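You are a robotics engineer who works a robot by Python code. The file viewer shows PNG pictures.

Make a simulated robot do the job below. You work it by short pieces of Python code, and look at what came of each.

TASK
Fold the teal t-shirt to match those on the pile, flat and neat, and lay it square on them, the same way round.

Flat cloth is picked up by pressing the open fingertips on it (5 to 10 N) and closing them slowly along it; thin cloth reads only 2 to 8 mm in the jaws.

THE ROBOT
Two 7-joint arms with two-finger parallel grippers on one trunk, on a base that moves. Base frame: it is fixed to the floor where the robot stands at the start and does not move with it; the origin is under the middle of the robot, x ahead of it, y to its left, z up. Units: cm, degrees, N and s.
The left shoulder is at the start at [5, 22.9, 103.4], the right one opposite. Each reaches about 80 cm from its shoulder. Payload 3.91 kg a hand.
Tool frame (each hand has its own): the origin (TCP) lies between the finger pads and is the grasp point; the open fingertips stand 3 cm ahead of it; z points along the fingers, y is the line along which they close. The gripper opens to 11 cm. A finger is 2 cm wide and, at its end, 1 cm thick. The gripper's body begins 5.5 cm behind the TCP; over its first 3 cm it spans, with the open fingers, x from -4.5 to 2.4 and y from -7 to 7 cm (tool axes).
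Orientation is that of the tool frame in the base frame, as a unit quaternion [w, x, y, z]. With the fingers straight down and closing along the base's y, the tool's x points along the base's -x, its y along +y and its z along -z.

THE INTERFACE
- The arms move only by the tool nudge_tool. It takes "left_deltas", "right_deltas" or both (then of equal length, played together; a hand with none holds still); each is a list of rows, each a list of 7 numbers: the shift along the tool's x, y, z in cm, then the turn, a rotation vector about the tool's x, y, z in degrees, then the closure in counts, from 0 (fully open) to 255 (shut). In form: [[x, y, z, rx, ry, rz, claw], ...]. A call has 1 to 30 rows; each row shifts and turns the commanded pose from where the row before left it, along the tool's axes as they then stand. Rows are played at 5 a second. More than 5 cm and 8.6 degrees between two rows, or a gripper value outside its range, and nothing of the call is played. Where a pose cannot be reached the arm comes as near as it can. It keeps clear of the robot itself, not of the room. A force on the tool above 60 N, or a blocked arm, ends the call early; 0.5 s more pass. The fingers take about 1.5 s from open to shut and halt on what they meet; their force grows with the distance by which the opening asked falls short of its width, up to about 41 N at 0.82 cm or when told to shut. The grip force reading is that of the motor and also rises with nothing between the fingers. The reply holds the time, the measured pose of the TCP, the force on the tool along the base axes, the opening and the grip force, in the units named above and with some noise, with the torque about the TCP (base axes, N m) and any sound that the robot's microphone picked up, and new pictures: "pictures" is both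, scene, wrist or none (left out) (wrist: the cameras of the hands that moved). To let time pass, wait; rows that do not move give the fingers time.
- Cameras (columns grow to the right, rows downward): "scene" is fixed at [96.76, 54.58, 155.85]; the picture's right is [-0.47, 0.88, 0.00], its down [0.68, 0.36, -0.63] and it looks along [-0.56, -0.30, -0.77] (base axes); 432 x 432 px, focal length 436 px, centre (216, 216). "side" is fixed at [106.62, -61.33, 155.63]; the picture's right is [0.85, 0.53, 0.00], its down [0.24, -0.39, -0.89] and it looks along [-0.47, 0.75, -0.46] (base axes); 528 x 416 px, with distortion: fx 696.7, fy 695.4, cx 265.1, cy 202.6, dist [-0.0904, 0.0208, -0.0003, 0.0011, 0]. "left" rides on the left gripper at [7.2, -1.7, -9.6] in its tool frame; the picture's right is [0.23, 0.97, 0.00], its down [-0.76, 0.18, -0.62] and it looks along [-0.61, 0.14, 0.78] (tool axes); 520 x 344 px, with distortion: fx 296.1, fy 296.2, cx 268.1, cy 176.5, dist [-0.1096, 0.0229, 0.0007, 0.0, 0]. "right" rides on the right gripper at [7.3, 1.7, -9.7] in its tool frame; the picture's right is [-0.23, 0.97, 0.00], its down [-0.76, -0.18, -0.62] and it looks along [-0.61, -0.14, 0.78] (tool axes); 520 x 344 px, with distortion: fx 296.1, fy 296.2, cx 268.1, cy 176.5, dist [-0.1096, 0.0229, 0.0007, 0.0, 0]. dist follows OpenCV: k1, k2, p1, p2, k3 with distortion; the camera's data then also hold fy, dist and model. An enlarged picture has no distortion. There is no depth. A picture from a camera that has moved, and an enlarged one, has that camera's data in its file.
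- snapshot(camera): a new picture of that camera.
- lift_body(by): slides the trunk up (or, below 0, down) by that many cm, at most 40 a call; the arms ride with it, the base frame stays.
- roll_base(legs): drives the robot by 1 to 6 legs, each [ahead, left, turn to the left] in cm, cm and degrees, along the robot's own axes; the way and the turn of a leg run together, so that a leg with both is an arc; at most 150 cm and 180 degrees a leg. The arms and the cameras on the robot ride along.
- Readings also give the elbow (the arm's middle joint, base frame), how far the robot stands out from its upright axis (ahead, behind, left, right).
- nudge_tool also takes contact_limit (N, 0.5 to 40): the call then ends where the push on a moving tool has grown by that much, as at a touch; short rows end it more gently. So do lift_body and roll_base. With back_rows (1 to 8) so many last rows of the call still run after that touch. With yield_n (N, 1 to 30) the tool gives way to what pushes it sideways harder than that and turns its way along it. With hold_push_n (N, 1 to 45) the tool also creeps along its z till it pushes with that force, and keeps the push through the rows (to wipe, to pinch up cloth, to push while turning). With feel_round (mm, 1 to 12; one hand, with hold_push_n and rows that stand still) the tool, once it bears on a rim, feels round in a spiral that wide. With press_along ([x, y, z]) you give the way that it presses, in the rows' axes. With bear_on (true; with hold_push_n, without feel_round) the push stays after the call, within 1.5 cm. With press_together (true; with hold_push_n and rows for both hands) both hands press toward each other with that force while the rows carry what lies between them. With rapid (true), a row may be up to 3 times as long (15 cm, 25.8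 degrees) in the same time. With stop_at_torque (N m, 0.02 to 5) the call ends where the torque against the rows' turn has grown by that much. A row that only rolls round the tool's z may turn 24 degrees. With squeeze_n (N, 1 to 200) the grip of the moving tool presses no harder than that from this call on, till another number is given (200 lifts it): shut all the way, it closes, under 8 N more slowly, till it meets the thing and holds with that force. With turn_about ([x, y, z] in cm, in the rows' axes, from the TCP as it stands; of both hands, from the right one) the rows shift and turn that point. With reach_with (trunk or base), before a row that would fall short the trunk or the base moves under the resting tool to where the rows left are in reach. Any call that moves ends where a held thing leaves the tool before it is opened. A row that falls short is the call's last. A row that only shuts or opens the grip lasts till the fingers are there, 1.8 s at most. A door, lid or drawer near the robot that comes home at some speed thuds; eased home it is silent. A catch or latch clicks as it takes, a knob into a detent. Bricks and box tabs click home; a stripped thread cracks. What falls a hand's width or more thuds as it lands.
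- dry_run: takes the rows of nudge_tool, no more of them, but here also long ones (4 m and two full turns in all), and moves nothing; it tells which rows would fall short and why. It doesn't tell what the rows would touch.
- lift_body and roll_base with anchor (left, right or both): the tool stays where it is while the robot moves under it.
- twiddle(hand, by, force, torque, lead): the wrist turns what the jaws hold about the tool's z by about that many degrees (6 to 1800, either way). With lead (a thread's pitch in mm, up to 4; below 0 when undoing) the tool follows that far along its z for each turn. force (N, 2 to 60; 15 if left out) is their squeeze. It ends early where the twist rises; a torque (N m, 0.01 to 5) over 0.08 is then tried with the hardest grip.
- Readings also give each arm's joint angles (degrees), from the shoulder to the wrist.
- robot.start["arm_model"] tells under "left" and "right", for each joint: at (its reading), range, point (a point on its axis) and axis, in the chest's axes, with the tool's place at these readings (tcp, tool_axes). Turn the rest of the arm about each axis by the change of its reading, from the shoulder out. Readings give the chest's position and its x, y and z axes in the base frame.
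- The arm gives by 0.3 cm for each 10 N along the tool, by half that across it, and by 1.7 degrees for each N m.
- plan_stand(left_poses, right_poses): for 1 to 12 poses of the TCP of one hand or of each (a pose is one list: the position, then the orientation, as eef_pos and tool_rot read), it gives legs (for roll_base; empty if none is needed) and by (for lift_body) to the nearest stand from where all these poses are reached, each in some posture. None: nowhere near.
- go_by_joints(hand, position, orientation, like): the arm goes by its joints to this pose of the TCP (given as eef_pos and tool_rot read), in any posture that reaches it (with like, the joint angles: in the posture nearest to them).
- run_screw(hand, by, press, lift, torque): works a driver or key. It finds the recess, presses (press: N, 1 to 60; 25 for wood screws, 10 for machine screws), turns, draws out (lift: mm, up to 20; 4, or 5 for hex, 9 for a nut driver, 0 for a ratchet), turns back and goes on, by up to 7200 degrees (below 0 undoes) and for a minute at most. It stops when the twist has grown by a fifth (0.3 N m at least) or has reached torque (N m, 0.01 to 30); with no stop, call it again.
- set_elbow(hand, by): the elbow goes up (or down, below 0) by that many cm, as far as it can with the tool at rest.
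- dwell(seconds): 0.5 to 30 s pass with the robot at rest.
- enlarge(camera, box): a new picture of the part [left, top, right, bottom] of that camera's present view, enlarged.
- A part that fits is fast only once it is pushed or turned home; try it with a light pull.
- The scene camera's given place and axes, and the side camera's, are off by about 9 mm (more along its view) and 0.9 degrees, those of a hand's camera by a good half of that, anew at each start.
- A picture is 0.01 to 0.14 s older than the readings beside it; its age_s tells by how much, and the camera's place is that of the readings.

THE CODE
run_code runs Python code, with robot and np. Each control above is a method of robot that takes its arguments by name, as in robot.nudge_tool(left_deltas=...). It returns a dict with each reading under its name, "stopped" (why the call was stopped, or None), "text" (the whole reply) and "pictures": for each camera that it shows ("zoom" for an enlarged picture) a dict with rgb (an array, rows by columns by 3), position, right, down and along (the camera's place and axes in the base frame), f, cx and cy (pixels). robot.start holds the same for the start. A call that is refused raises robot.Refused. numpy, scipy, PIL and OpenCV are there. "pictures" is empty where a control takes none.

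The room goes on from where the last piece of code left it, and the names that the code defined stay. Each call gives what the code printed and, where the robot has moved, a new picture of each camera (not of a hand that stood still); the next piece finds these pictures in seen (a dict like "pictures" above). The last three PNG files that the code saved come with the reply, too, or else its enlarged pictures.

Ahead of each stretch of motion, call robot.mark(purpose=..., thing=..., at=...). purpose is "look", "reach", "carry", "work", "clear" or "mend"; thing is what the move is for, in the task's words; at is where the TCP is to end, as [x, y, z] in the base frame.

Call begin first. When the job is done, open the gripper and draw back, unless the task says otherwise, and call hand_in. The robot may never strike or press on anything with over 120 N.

Request:
begin()

```text
The code runs in /workdir/runs/start0.
clock: 0.0
left_eef_pos: [19.36, 29.72, 112.01]
left_tool_rot: [0.004, -0.003, 1.0, 0.003]
left_ft_force: [0.0, 0.0, 0.0]
left_torque: [0.0, 0.0, 0.0]
left_gripper_width: 11.0
left_grasp_force: 0.1
left_joint angles: [33.6, 135.7, 12.0, 124.9, -28.1, 101.6, -147.6]
left_elbow: [-5.81, 44.31, 123.2]
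right_eef_pos: [35.07, 2.41, 104.31]
right_tool_rot: [0.0, 0.001, 1.0, -0.001]
right_ft_force: [0.0, 0.0, 0.0]
right_torque: [0.0, 0.0, 0.0]
right_gripper_width: 11.0
right_grasp_force: 0.1
right_joint angles: [119.0, 11.4, -84.9, 95.2, -60.5, 97.5, -92.8]
right_elbow: [31.8, -27.09, 118.41]
trunk travel left (down, up): [-25.4, 24.9]
robot x, y, heading: [0.15, -0.02, -0.1]
stands out: [40.0, 30.0, 52.0, 32.0]
chest position: [-0.0, 0.0, 103.36]
chest axes: [[1.0, 0.0, 0.0], [0.0, 1.0, 0.0], [0.0, 0.0, 1.0]]
at 0 s; pictures: scene, right, left, side
```

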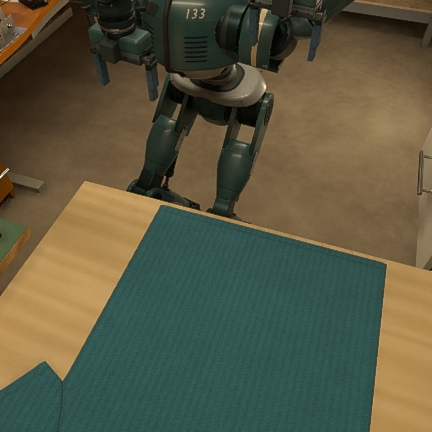

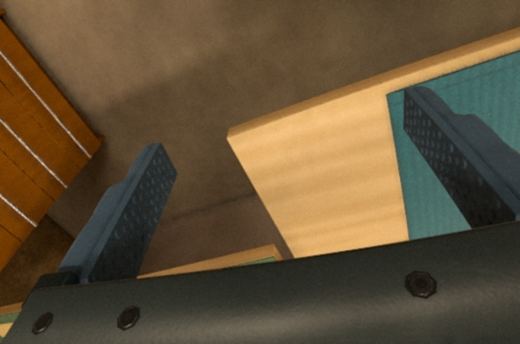

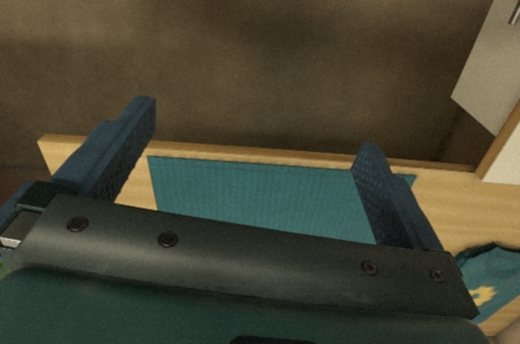

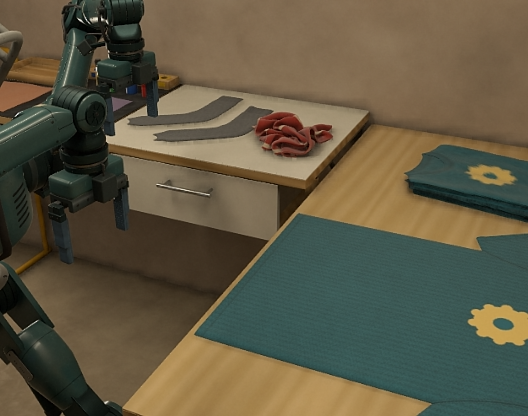

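```python
import json
for k,v in robot.start.items():
    if k not in ('pictures','text'): print(k, v)
for k,p in robot.start['pictures'].items():
    print(k, {a:(b if a!='rgb' else b.shape) for a,b in p.items()})
from PIL import Image
for k in ['side','scene','left']:
    im=Image.fromarray(robot.start['pictures'][k]['rgb'])
    im.resize((im.width*2,im.height*2),Image.LANCZOS).save(f'{k}0.png')
```

```text
stopped None
clock 0.0
left_eef_pos [19.36, 29.72, 112.01]
left_tool_rot [0.004, -0.003, 1.0, 0.003]
left_ft_force [0.0, 0.0, 0.0]
left_torque [0.0, 0.0, 0.0]
left_gripper_width 11.0
left_grasp_force 0.1
left_joint angles [33.6, 135.7, 12.0, 124.9, -28.1, 101.6, -147.6]
left_elbow [-5.81, 44.31, 123.2]
right_eef_pos [35.07, 2.41, 104.31]
right_tool_rot [0.0, 0.001, 1.0, -0.001]
right_ft_force [0.0, 0.0, 0.0]
right_torque [0.0, 0.0, 0.0]
right_gripper_width 11.0
right_grasp_force 0.1
right_joint angles [119.0, 11.4, -84.9, 95.2, -60.5, 97.5, -92.8]
right_elbow [31.8, -27.09, 118.41]
trunk travel left (down, up) [-25.4, 24.9]
robot x, y, heading [0.15, -0.02, -0.1]
stands out [40.0, 30.0, 52.0, 32.0]
chest position [-0.0, 0.0, 103.36]
chest axes [[1.0, 0.0, 0.0], [0.0, 1.0, 0.0], [0.0, 0.0, 1.0]]
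arm_model {'left': {'at': [33.63, 135.71, 12.03, 124.85, -28.1, 101.6, -147.62], 'range': [[-66.0, 170.0], [-23.0, 147.0], [-147.0, 147.0], [2.0, 144.0], [-164.0, 164.0], [-115.0, 115.0], [-172.0, 172.0]], 'point': [[5.0, 16.46, 0.0], [5.0, 22.9, 0.0], [1.31, 29.39, 5.54], [-5.82, 44.25, 19.8], [2.32, 40.22, 23.49], [19.23, 29.58, 27.64], [19.26, 29.62, 22.14]], 'axis': [[0.0, -1.0, 0.0], [0.8326, 0.0, 0.5539], [0.3965, -0.6983, -0.596], [0.5517, 0.7001, -0.4533], [-0.8287, 0.5214, -0.2034], [0.531, 0.8473, 0.0089], [-0.0067, -0.0063, 1.0]], 'slides': [False, False, False, False, False, False, False], 'tcp': [19.35, 29.7, 8.64], 'tool_axes': [[-1.0, -0.0053, -0.0067], [-0.0054, 1.0, 0.0063], [0.0067, 0.0063, -1.0]]}, 'right': {'at': [119.01, 11.36, -84.85, 95.18, -60.45, 97.52, -92.75], 'range': [[-66.0, 170.0], [-23.0, 147.0], [-147.0, 147.0], [2.0, 144.0], [-164.0, 164.0], [-115.0, 115.0], [-172.0, 172.0]], 'point': [[5.0, -16.46, 0.0], [5.0, -22.9, 0.0], [12.97, -24.73, 4.42], [31.84, -27.05, 15.09], [34.05, -17.76, 17.31], [35.07, 2.44, 19.96], [35.07, 2.43, 14.46]], 'axis': [[0.0, -1.0, 0.0], [0.4849, 0.0, -0.8746], [0.8574, -0.1969, 0.4754], [-0.4984, -0.0879, 0.8625], [0.0501, 0.9903, 0.1299], [-0.9987, 0.0505, -0.0002], [0.0002, -0.001, -1.0]], 'slides': [False, False, False, False, False, False, False], 'tcp': [35.07, 2.42, 0.96], 'tool_axes': [[-1.0, 0.0025, -0.0002], [0.0025, 1.0, -0.001], [0.0002, -0.001, -1.0]]}}
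scene {'position': array([ 96.76,  54.58, 155.85]), 'right': array([-0.4712,  0.882 ,  0.    ]), 'down': array([ 0.6825,  0.3646, -0.6335]), 'along': array([-0.5587, -0.2985, -0.7738]), 'f': 436.0, 'cx': 216.0, 'cy': 216.0, 'age_s': 0.079, 'rgb': (432, 432, 3)}
right {'position': array([ 27.7 ,   4.18, 114.01]), 'right': array([ 0.2283,  0.9736, -0.0019]), 'down': array([ 0.7615, -0.1774,  0.6234]), 'along': array([ 0.6067, -0.1437, -0.7819]), 'f': 296.1, 'cx': 268.1, 'cy': 176.5, 'fy': 296.2, 'dist': array([-0.1096,  0.0229,  0.0007,  0.    ,  0.    ]), 'model': 'radial', 'age_s': 0.068, 'rgb': (344, 520, 3)}
left {'position': array([ 12.12,  27.93, 121.53]), 'right': array([-0.2337,  0.9723,  0.0038]), 'down': array([0.7566, 0.1794, 0.6289]), 'along': array([ 0.6108,  0.1499, -0.7775]), 'f': 296.1, 'cx': 268.1, 'cy': 176.5, 'fy': 296.2, 'dist': array([-0.1096,  0.0229,  0.0007,  0.    ,  0.    ]), 'model': 'radial', 'age_s': 0.077, 'rgb': (344, 520, 3)}
side {'position': array([106.62, -61.33, 155.63]), 'right': array([0.8502, 0.5265, 0.    ]), 'down': array([ 0.2437, -0.3935, -0.8864]), 'along': array([-0.4667,  0.7536, -0.4629]), 'f': 696.7, 'cx': 265.1, 'cy': 202.6, 'fy': 695.4, 'dist': array([-0.0904,  0.0208, -0.0003,  0.0011,  0.    ]), 'model': 'radial', 'age_s': 0.066, 'rgb': (416, 528, 3)}
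at 0 s; pictures: side0.png, scene0.png, left0.png
```

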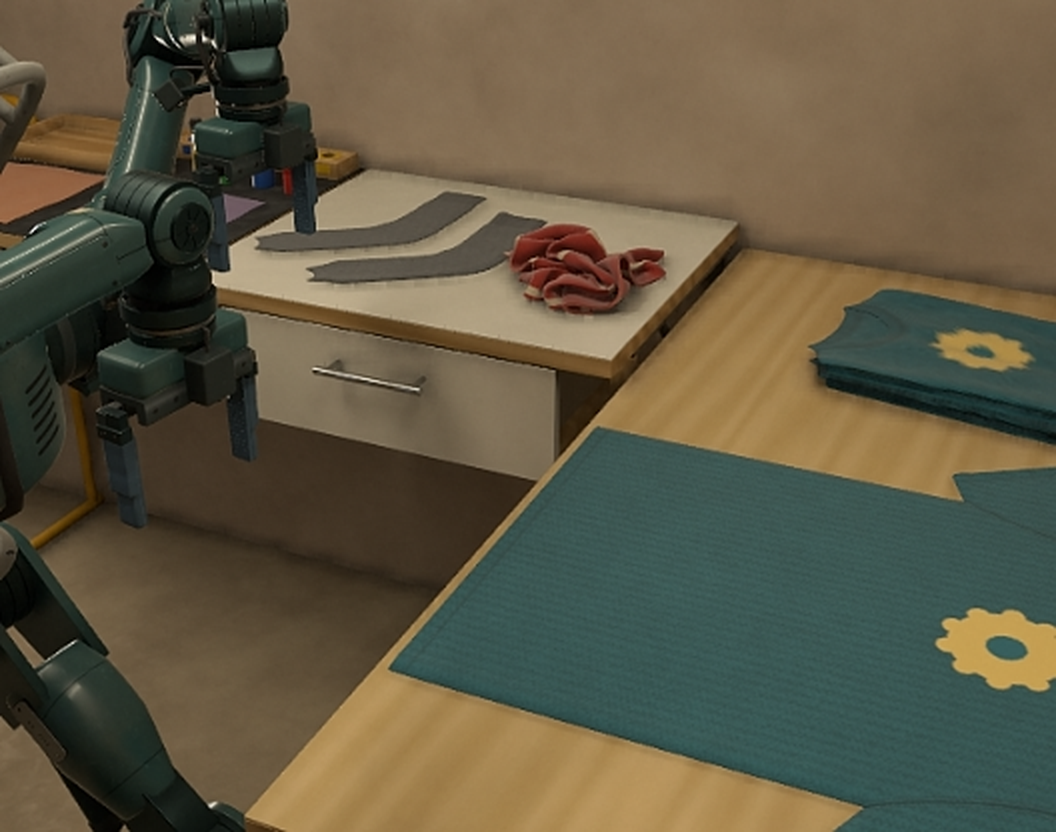

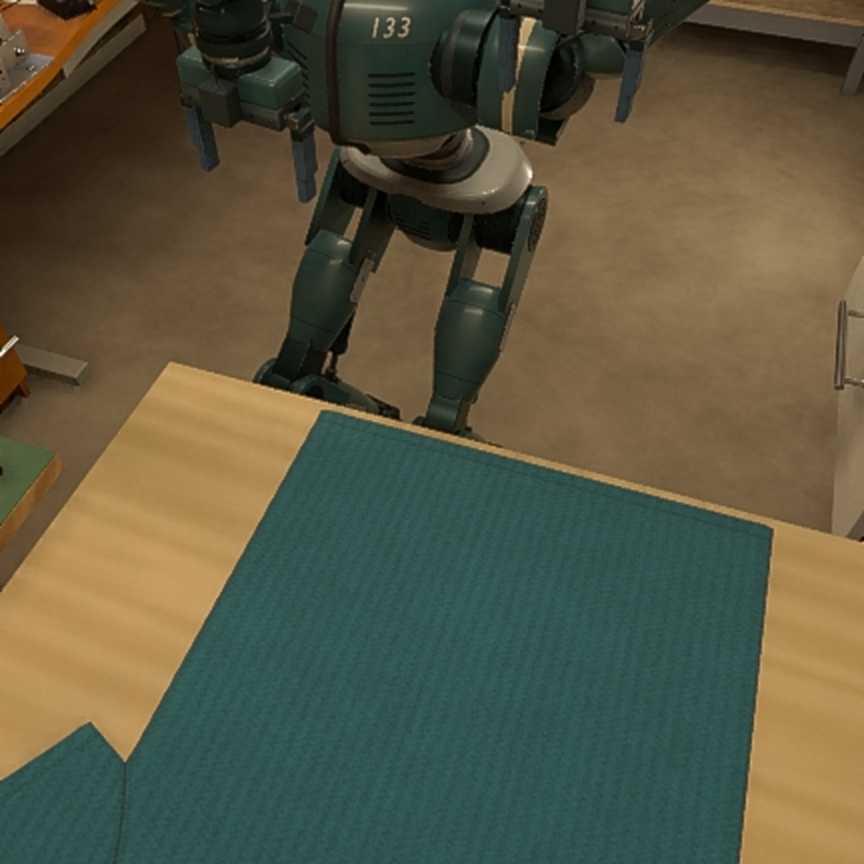

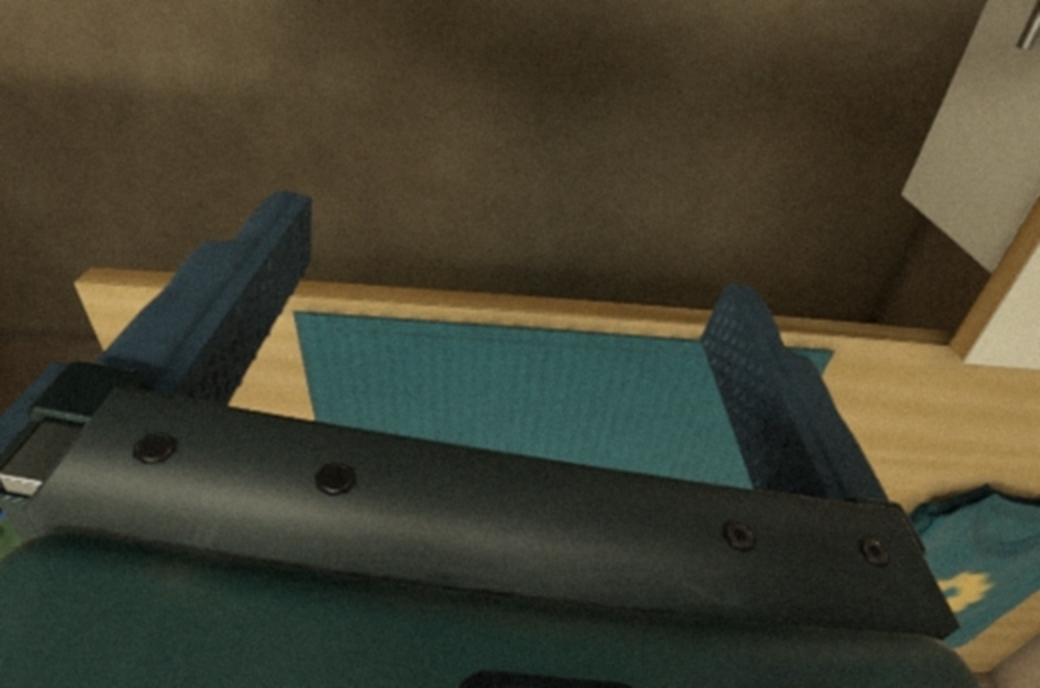

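```python
import cv2
def ray(p,u,v):
    fx=p['f']; fy=p.get('fy',fx)
    K=np.array([[fx,0,p['cx']],[0,fy,p['cy']],[0,0,1]])
    if 'dist' in p and p['dist'] is not None:
        x,y=cv2.undistortPoints(np.array([[[u,v]]],float),K,np.array(p['dist'],float))[0,0]
    else: x,y=(u-p['cx'])/fx,(v-p['cy'])/fy
    d=np.array(p['along'])+x*np.array(p['right'])+y*np.array(p['down'])
    return np.array(p['position'],float),d/np.linalg.norm(d)
def onz(p,u,v,z):
    o,d=ray(p,u,v); return o+d*(z-o[2])/d[2]
def tri(obs):
    A=np.zeros((3,3));b=np.zeros(3);rs=[]
    for p,u,v in obs:
        o,d=ray(p,u,v);M=np.eye(3)-np.outer(d,d);A+=M;b+=M@o;rs.append((o,M))
    X=np.linalg.solve(A,b)
    return X.round(2),[round(float(np.linalg.norm(M@(X-o))),2) for o,M in rs]
def proj(p,X):
    X=np.atleast_2d(np.array(X,float))-p['position']
    x=X@p['right'];y=X@p['down'];z=X@p['along']
    x=x/z;y=y/z
    if 'dist' in p and p['dist'] is not None:
        k1,k2,p1,p2,k3=p['dist'];r2=x*x+y*y
        s=1+k1*r2+k2*r2*r2+k3*r2**3
        x,y=x*s+2*p1*x*y+p2*(r2+2*x*x),y*s+p1*(r2+2*y*y)+2*p2*x*y
        bad=(r2>2.2)
    else: bad=np.zeros(len(x),bool)
    uv=np.stack([p['f']*x+p['cx'],p.get('fy',p['f'])*y+p['cy']],1)
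    uv[(z<=0)|bad]=-1e4
    return uv
P=robot.start['pictures']
print('hemR',tri([(P['scene'],161,205),(P['side'],195,335),(P['left'],147,156),(P['right'],387,94)]))
print('hemL',tri([(P['scene'],386,264),(P['side'],299,213),(P['left'],416,175)]))
print('corner',tri([(P['scene'],85,181),(P['side'],122,408),(P['left'],38,141),(P['right'],227,136)]))
print('armpitR',tri([(P['scene'],63,381),(P['side'],431,403)]))
def ortho(p,z,xr=(20,140),yr=(-40,150),s=5):
    xs=np.arange(xr[1],xr[0],-1/s);ys=np.arange(yr[1],yr[0],-1/s)
    XX,YY=np.meshgrid(xs,ys,indexing='ij')
    uv=proj(p,np.stack([XX.ravel(),YY.ravel(),np.full(XX.size,z)],1)).astype(np.float32)
    im=cv2.remap(p['rgb'],uv[:,0].reshape(XX.shape),uv[:,1].reshape(XX.shape),cv2.INTER_LINEAR)
    im=np.ascontiguousarray(im)
    return im
def grid(im,xr,yr,s,step=10):
    im=im.copy();ov=im.copy()
    for x in range(int(np.ceil(xr[0]/step)*step),int(xr[1])+1,step):
        r=int(round((xr[1]-x)*s));cv2.line(ov,(0,r),(im.shape[1],r),(255,255,255),1)
    for y in range(int(np.ceil(yr[0]/step)*step),int(yr[1])+1,step):
        c=int(round((yr[1]-y)*s));cv2.line(ov,(c,0),(c,im.shape[0]),(255,255,255),1)
    im=cv2.addWeighted(im,0.75,ov,0.25,0)
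    for x in range(int(np.ceil(xr[0]/step)*step),int(xr[1])+1,step):
        r=int(round((xr[1]-x)*s));cv2.putText(im,str(x),(2,r-2),0,0.4,(255,255,0),1)
    for y in range(int(np.ceil(yr[0]/step)*step),int(yr[1])+1,step):
        c=int(round((yr[1]-y)*s));cv2.putText(im,str(y),(c+2,12),0,0.4,(255,255,0),1)
    return im
```

```text
hemR (array([45.28, 14.08, 79.98]), [1.27, 0.66, 0.31, 1.14])
hemL (array([38.15, 62.39, 80.03]), [1.09, 1.15, 0.12])
corner (array([46.99, -6.42, 79.45]), [1.33, 0.14, 0.8, 0.6])
armpitR (array([86.57, 19.25, 79.69]), [0.04, 0.04])
at 0 s; pictures: none, as the robot has not moved
```

```python
xr=(20,130);yr=(-20,140)
a=grid(ortho(P['side'],80,xr,yr,5),xr,yr,5)
b=grid(ortho(P['scene'],80,xr,yr,5),xr,yr,5)
Image.fromarray(np.vstack([a,b])).save('o.png')
z=robot.enlarge(camera='side',box=[390,125,528,235])
Image.fromarray(z['pictures']['zoom']['rgb']).save('z.png')
print(z['pictures']['zoom']['rgb'].shape)
z2=robot.enlarge(camera='left',box=[420,220,520,344])
Image.fromarray(z2['pictures']['zoom']['rgb']).save('z2.png')
```

```text
(419, 528, 3)
at 0 s; pictures: o.png, z.png, z2.png
```

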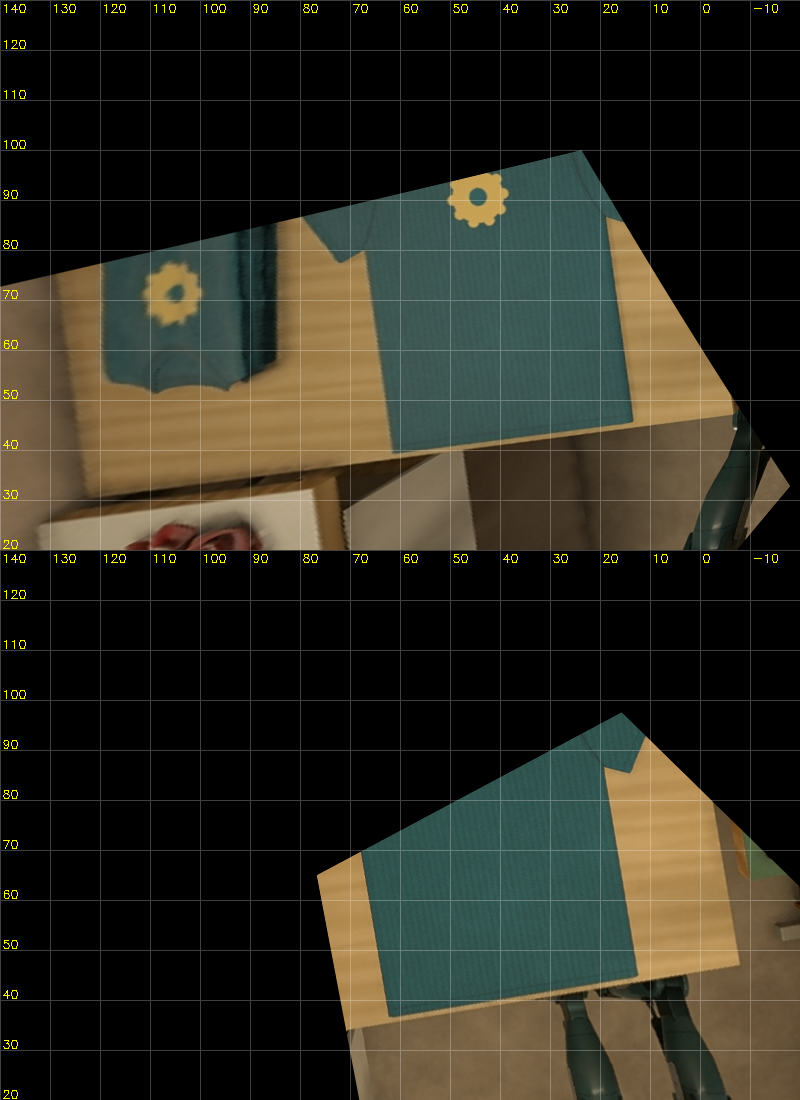

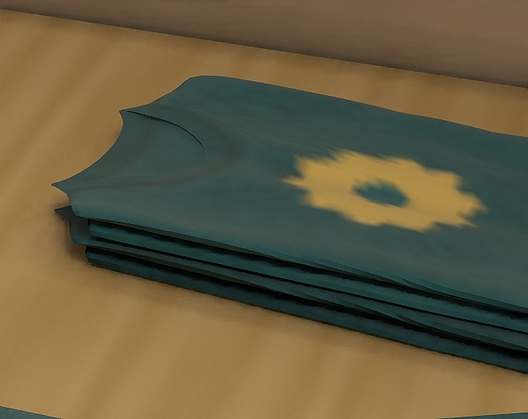

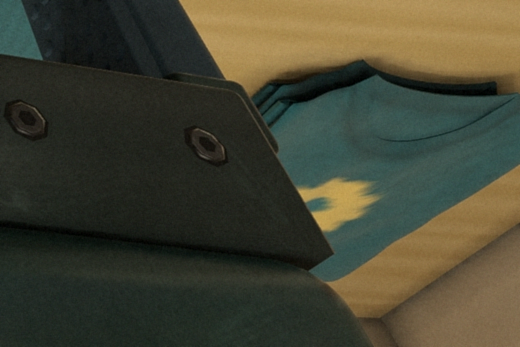

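```python
print('desk corner top',tri([(P['side'],306,180),(P['left'],483,181)]))
print('green corner',tri([(P['scene'],27,227),(P['right'],273,245)]))
print('drawer corner low',tri([(P['side'],277,243),(P['left'],451,96)]))
print('handle', tri([(P['scene'],420,193),(P['side'],211,193)]), tri([(P['scene'],420,151),(P['side'],157,185)]))
# pile
zp=z['pictures']['zoom'];zq=z2['pictures']['zoom']
print({k:v for k,v in zp.items() if k!='rgb'})
print('pile collar pt near', tri([(zp,51,184),(zq,362,60)]))
print('pile collar pt far', tri([(zp,120,110),(zq,517,94)]))
print('pile gear', tri([(zp,381,193),(zq,312,205)]))
for u,v in [(86,262),(528,374)]: print('pile base',onz(zp,u,v,80))
print('table far-left near corner',onz(P['side'],372,125,80), onz(P['side'],527,147,80))
z3=robot.enlarge(camera='side',box=[0,140,200,416])
Image.fromarray(z3['pictures']['zoom']['rgb']).save('z.png')
z4=robot.enlarge(camera='scene',box=[70,0,310,240])
Image.fromarray(z4['pictures']['zoom']['rgb']).save('z2.png')
```

```text
desk corner top (array([34.71, 73.88, 82.25]), [0.22, 0.22])
green corner (array([66.02, -4.95, 83.99]), [1.26, 1.26])
drawer corner low (array([27.09, 73.15, 62.24]), [0.12, 0.12])
handle (array([11.88, 64.59, 77.35]), [1.04, 1.04]) (array([-3.17, 61.46, 77.24]), [1.22, 1.22])
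{'position': array([106.62, -61.33, 155.63]), 'right': array([0.8502, 0.5265, 0.    ]), 'down': array([ 0.2437, -0.3935, -0.8864]), 'along': array([-0.4667,  0.7536, -0.4629]), 'f': 2609.3, 'cx': -469.1, 'cy': 295.0, 'age_s': 0.066}
pile collar pt near (array([52.05, 93.66, 79.97]), [0.34, 0.34])
pile collar pt far (array([ 51.55, 108.8 ,  80.64]), [0.55, 0.55])
pile gear (array([ 72.05, 102.27,  81.72]), [0.53, 0.53])
pile base [58.24526714 84.43878058 80.        ]
pile base [85.85967635 84.27871801 80.        ]
table far-left near corner [ 31.10125479 121.3695419   80.        ] [ 75.1117408 129.247073   80.       ]
at 0 s; pictures: z.png, z2.png
```

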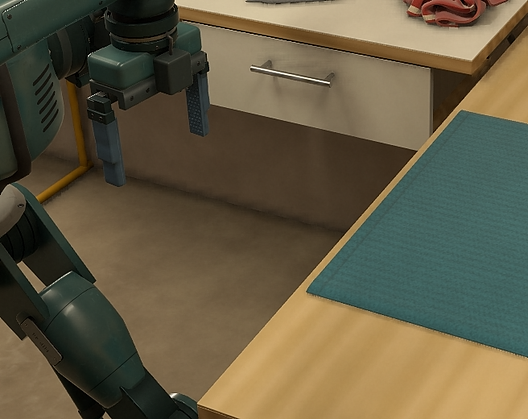

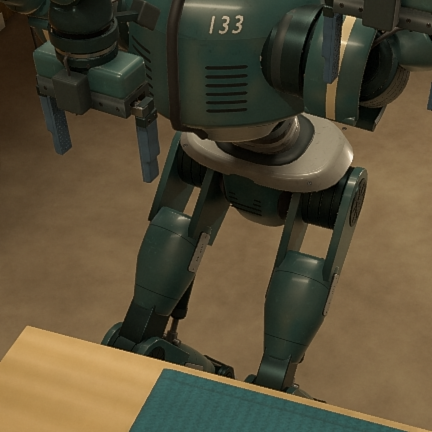

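```python
from scipy.spatial.transform import Rotation as Rot, Slerp
for k,pts in {'left':[(147,156),(416,175)],'scene':[(161,205),(386,264)],'side':[(195,335),(299,213)]}.items():
    a_,b_=[onz(P[k],u,v,80) for u,v in pts]; d=b_-a_
    print(k,a_.round(1),b_.round(1),np.degrees(np.arctan2(-d[0],d[1])).round(1),np.linalg.norm(d).round(1))
robot.mark(purpose='reach',thing='teal t-shirt',at=[41,38,104])
r=robot.roll_base(legs=[[8.5,30,8.1]])
print(r['text'])
```

```text
left [45.1 14.4 80. ] [38.1 62.5 80. ] 8.4 48.6
scene [45.1 12.6 80. ] [36.8 62.3 80. ] 9.5 50.3
side [46.1 13.4 80. ] [39.6 61.5 80. ] 7.7 48.5
clock: 3.3
left_eef_pos: [21.34, 62.36, 112.01]
left_tool_rot: [0.003, -0.074, 0.997, 0.004]
left_ft_force: [-0.2, -0.1, 0.0]
left_torque: [0.01, -0.03, -0.01]
left_gripper_width: 11.0
left_grasp_force: 0.0
left_joint angles: [33.6, 135.7, 12.0, 124.8, -28.1, 101.6, -147.6]
left_elbow: [-5.7, 73.21, 123.2]
right_eef_pos: [40.78, 37.61, 104.3]
right_tool_rot: [0.0, -0.071, 0.998, -0.001]
right_ft_force: [0.2, 0.2, 0.0]
right_torque: [-0.03, 0.02, 0.0]
right_gripper_width: 11.0
right_grasp_force: 0.0
right_joint angles: [119.0, 11.3, -84.9, 95.2, -60.5, 97.5, -92.8]
right_elbow: [41.81, 8.0, 118.41]
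trunk travel left (down, up): [-25.4, 24.9]
robot x, y, heading: [6.17, 30.36, 8.2]
stands out: [40.0, 30.0, 52.0, 32.0]
chest position: [6.4, 30.23, 103.37]
chest axes: [[0.9898, 0.1425, 0.0], [-0.1425, 0.9898, 0.0002], [0.0, -0.0002, 1.0]]
at 3 s; pictures: scene, right, left, side
```

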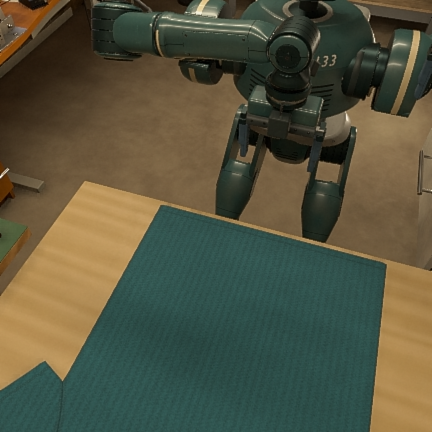

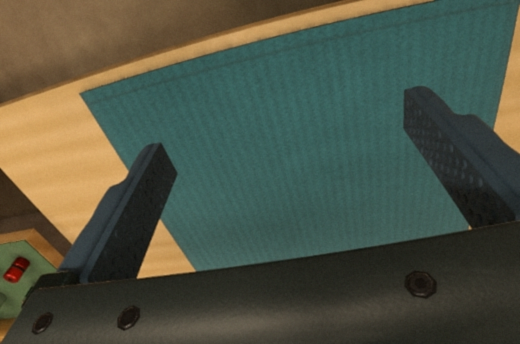

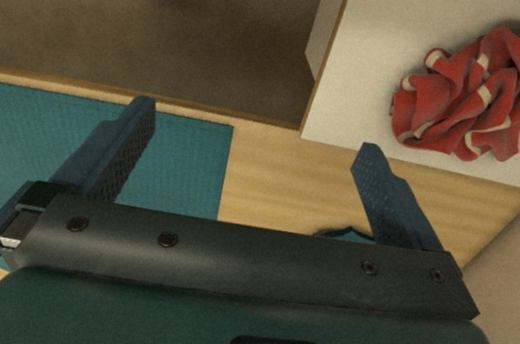

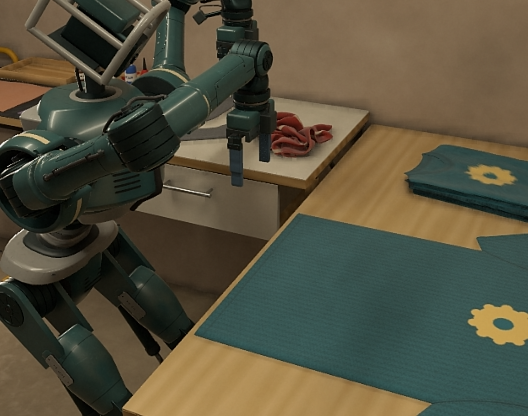

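```python
TH=np.radians(8.3); O=np.array([47,-6.4,0.])
RT=Rot.from_euler('z',TH)
def T2B(p): return RT.apply(np.array(p,float))+O
def B2T(p): return RT.inv().apply(np.array(p,float)-O)
RD=Rot.from_matrix(np.diag([-1.,1,-1]))
def ori(yaw=0,tilt=0,spin=0,side=0):
    # table frame; spin about tool z (as yaw), side lean, tilt forward, then yaw
    return RT*Rot.from_euler('z',yaw,degrees=True)*Rot.from_euler('y',-tilt,degrees=True)*Rot.from_euler('x',side,degrees=True)*Rot.from_euler('z',spin,degrees=True)*RD
def q2R(q): return Rot.from_quat([q[1],q[2],q[3],q[0]])
def R2q(R): x,y,z_,w=R.as_quat(); return [w,x,y,z_]
S={'r':r}
def cur(h): return np.array(S['r'][h+'_eef_pos'],float),q2R(S['r'][h+'_tool_rot'])
GR={'left':0,'right':0}
def rows_from(h,poses,start=None):
    p,R=start if start else cur(h); out=[]
    for (p2,R2,g) in poses:
        d=R.inv().apply(p2-p); rv=np.degrees((R.inv()*R2).as_rotvec())
        out.append([*map(float,d),*map(float,rv),float(g)]); p,R=p2,R2
    return out
def line(p0,R0,p1,R1,g0,g1,n,ease=True):
    sl=Slerp([0,1],Rot.concatenate([R0,R1])); out=[]
    for i in range(1,n+1):
        t=i/n
        if ease: t=0.5*t+0.5*(0.5-0.5*np.cos(np.pi*t))
        out.append((p0+(p1-p0)*t,sl(t),g0+(g1-g0)*i/n))
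    return out
def nsteps(p0,R0,p1,R1,v=3.5,w=6):
    return int(max(1,np.ceil(np.linalg.norm(p1-p0)/v),np.ceil(np.degrees((R0.inv()*R1).magnitude())/w)))
def show(r):
    S['r']=r
    print('t',r['clock'],'stopped',r['stopped'])
    for h in ['left','right']:
        R=RT.inv()*q2R(r[h+'_tool_rot'])
        print(h,'T',B2T(r[h+'_eef_pos']).round(1),'z',R.apply([0,0,1]).round(2),'y',R.apply([0,1,0]).round(2),'F',r[h+'_ft_force'],'w',r[h+'_gripper_width'],'gf',r[h+'_grasp_force'],'elb',B2T(r[h+'_elbow']).round(0),'q',np.round(r[h+'_joint angles']).astype(int).tolist())
    b=r['robot x, y, heading']; print('base T',B2T([b[0],b[1],0]).round(1)[:2],round(b[2]-8.3,1),'chest z',r['chest position'][2],'out',r['stands out'])
    extra=[l for l in r['text'].split('\n') if l.split(':')[0] not in r]
    if extra: print(extra)
def plan2(L=None,Rr=None,v=3.5,w=6,n=None):
    tg={'left':L,'right':Rr}; tg={h:t for h,t in tg.items() if t is not None}
    if n is None: n=max(nsteps(*cur(h),T2B(t[0]),t[1],v,w) for h,t in tg.items())
    return {h+'_deltas':rows_from(h,line(*cur(h),T2B(t[0]),t[1],GR[h],t[2] if len(t)>2 else GR[h],n)) for h,t in tg.items()}
def play(kw,**o):
    r=robot.nudge_tool(**kw,**o)
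    for h in GR:
        if h+'_deltas' in kw: GR[h]=kw[h+'_deltas'][-1][6]
    show(r); return r
show(r)
kw=plan2(([8,68,128],ori(12,20)),([8,28,128],ori(8,20)))
d=robot.dry_run(**kw); print(d['text'])
```

```text
t 3.3 stopped None
left T [-15.5  71.7 112. ] z [ 0.01  0.01 -1.  ] y [-0.    1.    0.01] F [-0.2, -0.1, 0.0] w 11.0 gf 0.0 elb [-41.  86. 123.] q [34, 136, 12, 125, -28, 102, -148]
right T [  0.2  44.4 104.3] z [-0. -0. -1.] y [ 0.  1. -0.] F [0.2, 0.2, 0.0] w 11.0 gf 0.0 elb [ -3.  15. 118.] q [119, 11, -85, 95, -60, 98, -93]
base T [-35.1  42.3] -0.1 chest z 103.37 out [40.0, 30.0, 52.0, 32.0]
every row is in reach
at 3 s; pictures: scene, side
```

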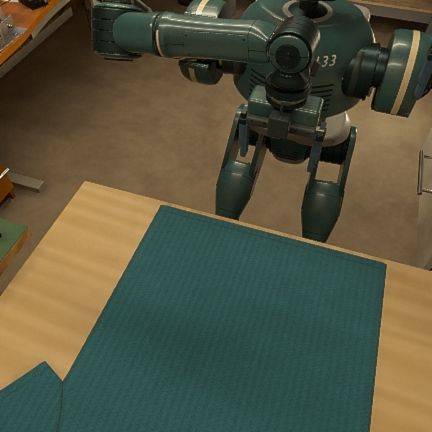

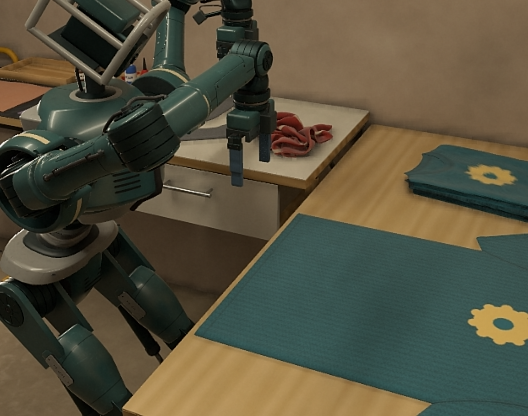

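```python
robot.mark(purpose='look',thing='collar end of the teal t-shirt and the pile',at=T2B([8,68,128]).tolist())
kw=plan2(([8,69,128],ori(24,20)),([8,32,128],ori(18,22)))
r=play(kw,pictures='wrist')
PL=r['pictures']['left'];PR=r['pictures']['right']
def orthoT(p,z,ur=(-10,100),vr=(-15,140),s=5):
    us=np.arange(ur[1],ur[0],-1/s);vs=np.arange(vr[1],vr[0],-1/s)
    UU,VV=np.meshgrid(us,vs,indexing='ij')
    X=T2B(np.stack([UU.ravel(),VV.ravel(),np.full(UU.size,z)],1))
    uv=proj(p,X).astype(np.float32)
    im=cv2.remap(np.ascontiguousarray(p['rgb']),uv[:,0].reshape(UU.shape),uv[:,1].reshape(UU.shape),cv2.INTER_CUBIC)
    return grid(np.ascontiguousarray(im),ur,vr,s)
Image.fromarray(np.vstack([orthoT(PL,80),orthoT(PR,80)])).save('o.png')
```

```text
t 6.2 stopped None
left T [  7.9  69.1 128. ] z [ 0.31  0.14 -0.94] y [-0.41  0.91 -0.  ] F [-0.2, 0.2, 0.2] w 11.0 gf 0.0 elb [-17.  80. 127.] q [-27, 147, 72, 67, -66, 115, -126]
right T [  7.9  32.  128. ] z [ 0.36  0.12 -0.93] y [-0.31  0.95  0.  ] F [0.3, -0.2, 0.0] w 11.0 gf 0.0 elb [-12.  10. 127.] q [142, 21, -86, 65, -64, 109, -145]
base T [-35.1  42.3] -0.1 chest z 103.41 out [47.0, 30.0, 45.0, 38.0]
at 6 s; pictures: scene, right, left, side, o.png
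```

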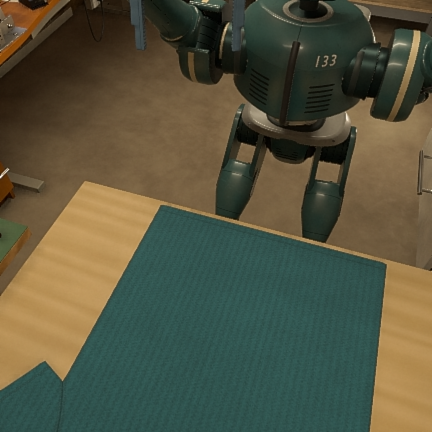

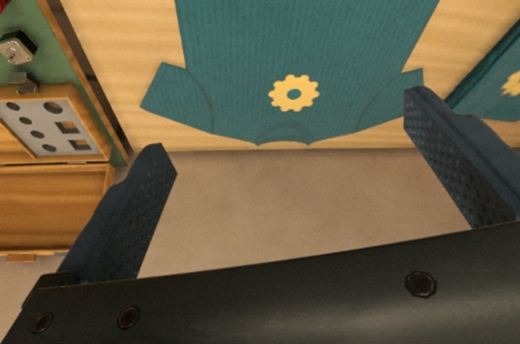

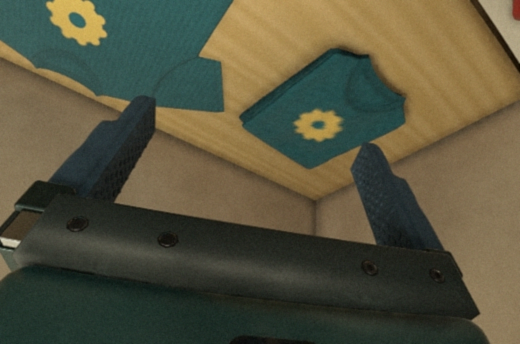

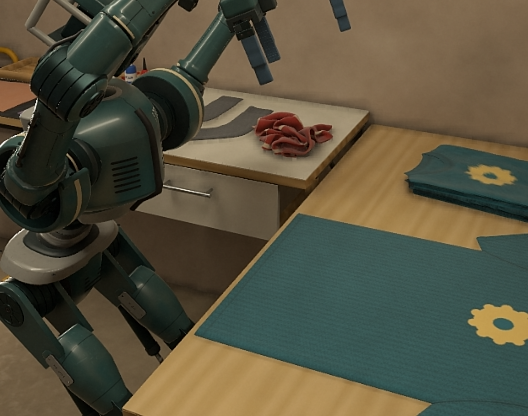

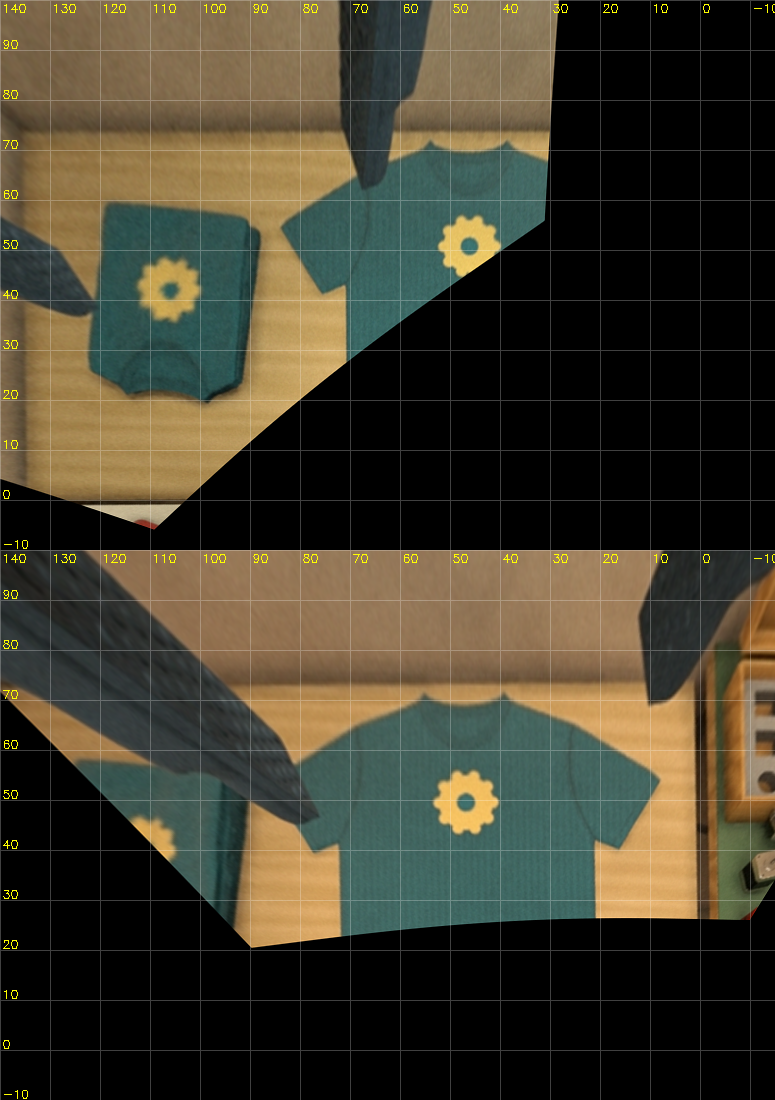

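```python
zA=robot.enlarge(camera='left',box=[230,35,420,180])['pictures']['zoom']
zB=robot.enlarge(camera='right',box=[220,60,360,160])['pictures']['zoom']
zC=robot.enlarge(camera='left',box=[232,40,342,135])['pictures']['zoom']
def sv(p,name,k=2,rot=False,gain=1.0):
    a=np.clip(p['rgb'].astype(float)*gain,0,255).astype(np.uint8)
    im=Image.fromarray(a); im=im.resize((int(im.width*k),int(im.height*k)),Image.LANCZOS)
    if rot: im=im.rotate(180)
    im.save(name)
sv(zA,'a.png',2,gain=1.5);sv(zB,'b.png',2,gain=1.3);sv(zC,'c.png',2,gain=1.8)
```

```text
at 6 s; pictures: a.png, b.png, c.png
```

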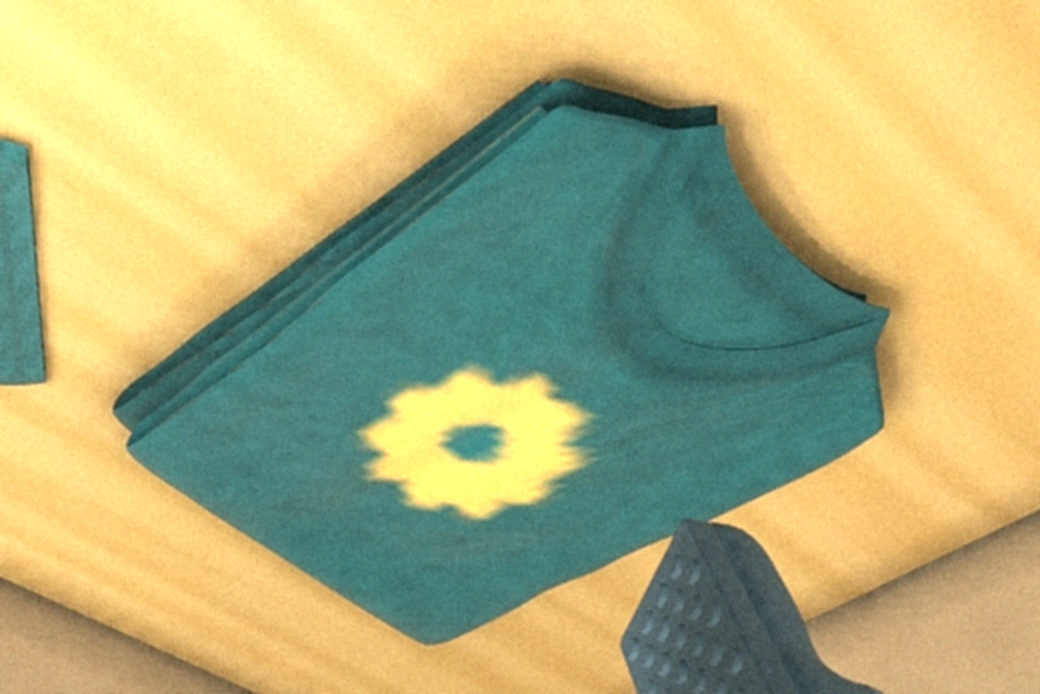

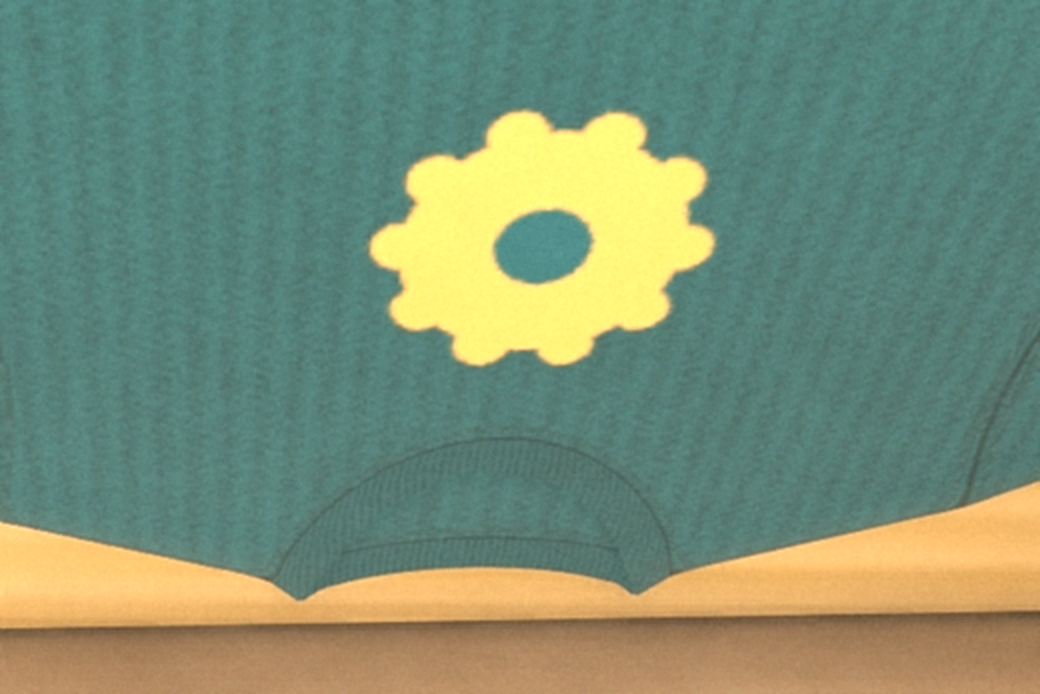

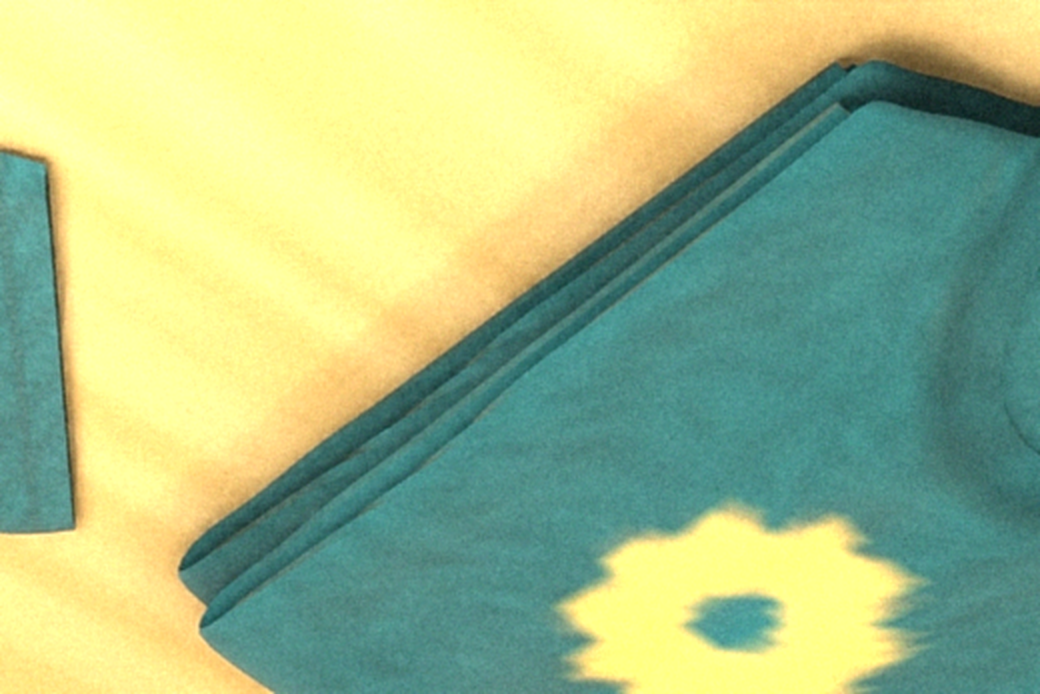

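```python
def TT(obs): X,e=tri(obs); return B2T(X).round(1),e
def oz(p,u,v,z): return B2T(onz(p,u,v,z)).round(1)
h=0.5
print('collar pt R', TT([(zp,51,184),(zA,724*h,125*h)]))
print('collar pt L', TT([(zp,120,110),(zA,888*h,310*h)]))
print('shoulder L', TT([(zp,192,76),(zA,884*h,427*h)]))
print('gear', TT([(zp,381,193),(zA,473*h,442*h)]))
for zz in (83,84,85):
    print(zz,[oz(zA,u*h,v*h,zz)[:2].tolist() for u,v in [(560,105),(724,125),(888,310),(884,427),(430,645),(126,447),(473,442)]])
print('lower',[oz(zA,u*h,v*h,81.5)[:2].tolist() for u,v in [(545,80),(716,106),(113,410)]])
print('shirt R cam',[oz(PR,u,v,80)[:2].tolist() for u,v in [(186,68),(163,62),(139,107),(212,133),(258,146),(306,146),(349,133),(423,68),(403,71),(294,93)]])
print('shirt L cam',[oz(PL,u,v,80)[:2].tolist() for u,v in [(199,56),(222,62),(224,112),(77,19),(37,68),(99,96)]])
sA=robot.enlarge(camera='side',box=[0,120,240,416])['pictures']['zoom']
sB=robot.enlarge(camera='scene',box=[180,0,432,252])['pictures']['zoom']
def circ(p,k=2):
    im=cv2.resize(np.clip(p['rgb']*1.6,0,255).astype(np.uint8),None,fx=k,fy=k,interpolation=cv2.INTER_CUBIC)
    b=S['r']['robot x, y, heading']
    for zz,col in [(80,(255,0,0)),(70,(0,255,0)),(45,(0,128,255))]:
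        for hw in (10,15,20):
            pts=np.array([[hw,hw,zz],[hw,-hw,zz],[-hw,-hw,zz],[-hw,hw,zz]],float)
            X=Rot.from_euler('z',b[2],degrees=True).apply(pts)+[b[0],b[1],0]
            uv=(proj(p,X)*k).astype(np.int32)
            if zz==80 or hw==15: cv2.polylines(im,[uv],True,col,1)
    return im
Image.fromarray(circ(sA)).save('a.png');Image.fromarray(circ(sB)).save('b.png')
```

```text
collar pt R (array([19.5, 99.6, 79.9]), [0.3, 0.3])
collar pt L (array([ 21. , 114.8,  79.7]), [0.33, 0.33])
shoulder L (array([ 25.1, 120.7,  81. ]), [0.54, 0.54])
gear (array([ 40.6, 104.8,  81.2]), [0.47, 0.47])
83 [[22.4, 91.8], [18.7, 97.8], [20.0, 112.0], [24.6, 119.1], [56.2, 116.0], [53.1, 89.3], [39.7, 103.8]]
84 [[21.9, 91.3], [18.3, 97.1], [19.6, 111.1], [24.1, 118.0], [55.1, 115.0], [52.1, 88.8], [38.9, 103.0]]
85 [[21.5, 90.7], [17.9, 96.5], [19.2, 110.1], [23.6, 116.9], [54.0, 114.0], [51.1, 88.3], [38.2, 102.3]]
lower [[22.6, 91.3], [18.9, 97.8], [52.5, 87.8]]
shirt R cam [[42.0, 21.3], [40.4, 16.6], [54.2, 8.0], [65.1, 25.7], [71.7, 39.5], [72.0, 54.8], [65.3, 67.1], [39.6, 77.7], [40.9, 72.9], [49.3, 46.9]]
shirt L cam [[43.0, 71.2], [41.2, 76.1], [54.8, 84.3], [50.6, 46.2], [71.7, 39.0], [71.5, 54.7]]
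at 6 s; pictures: a.png, b.png
```

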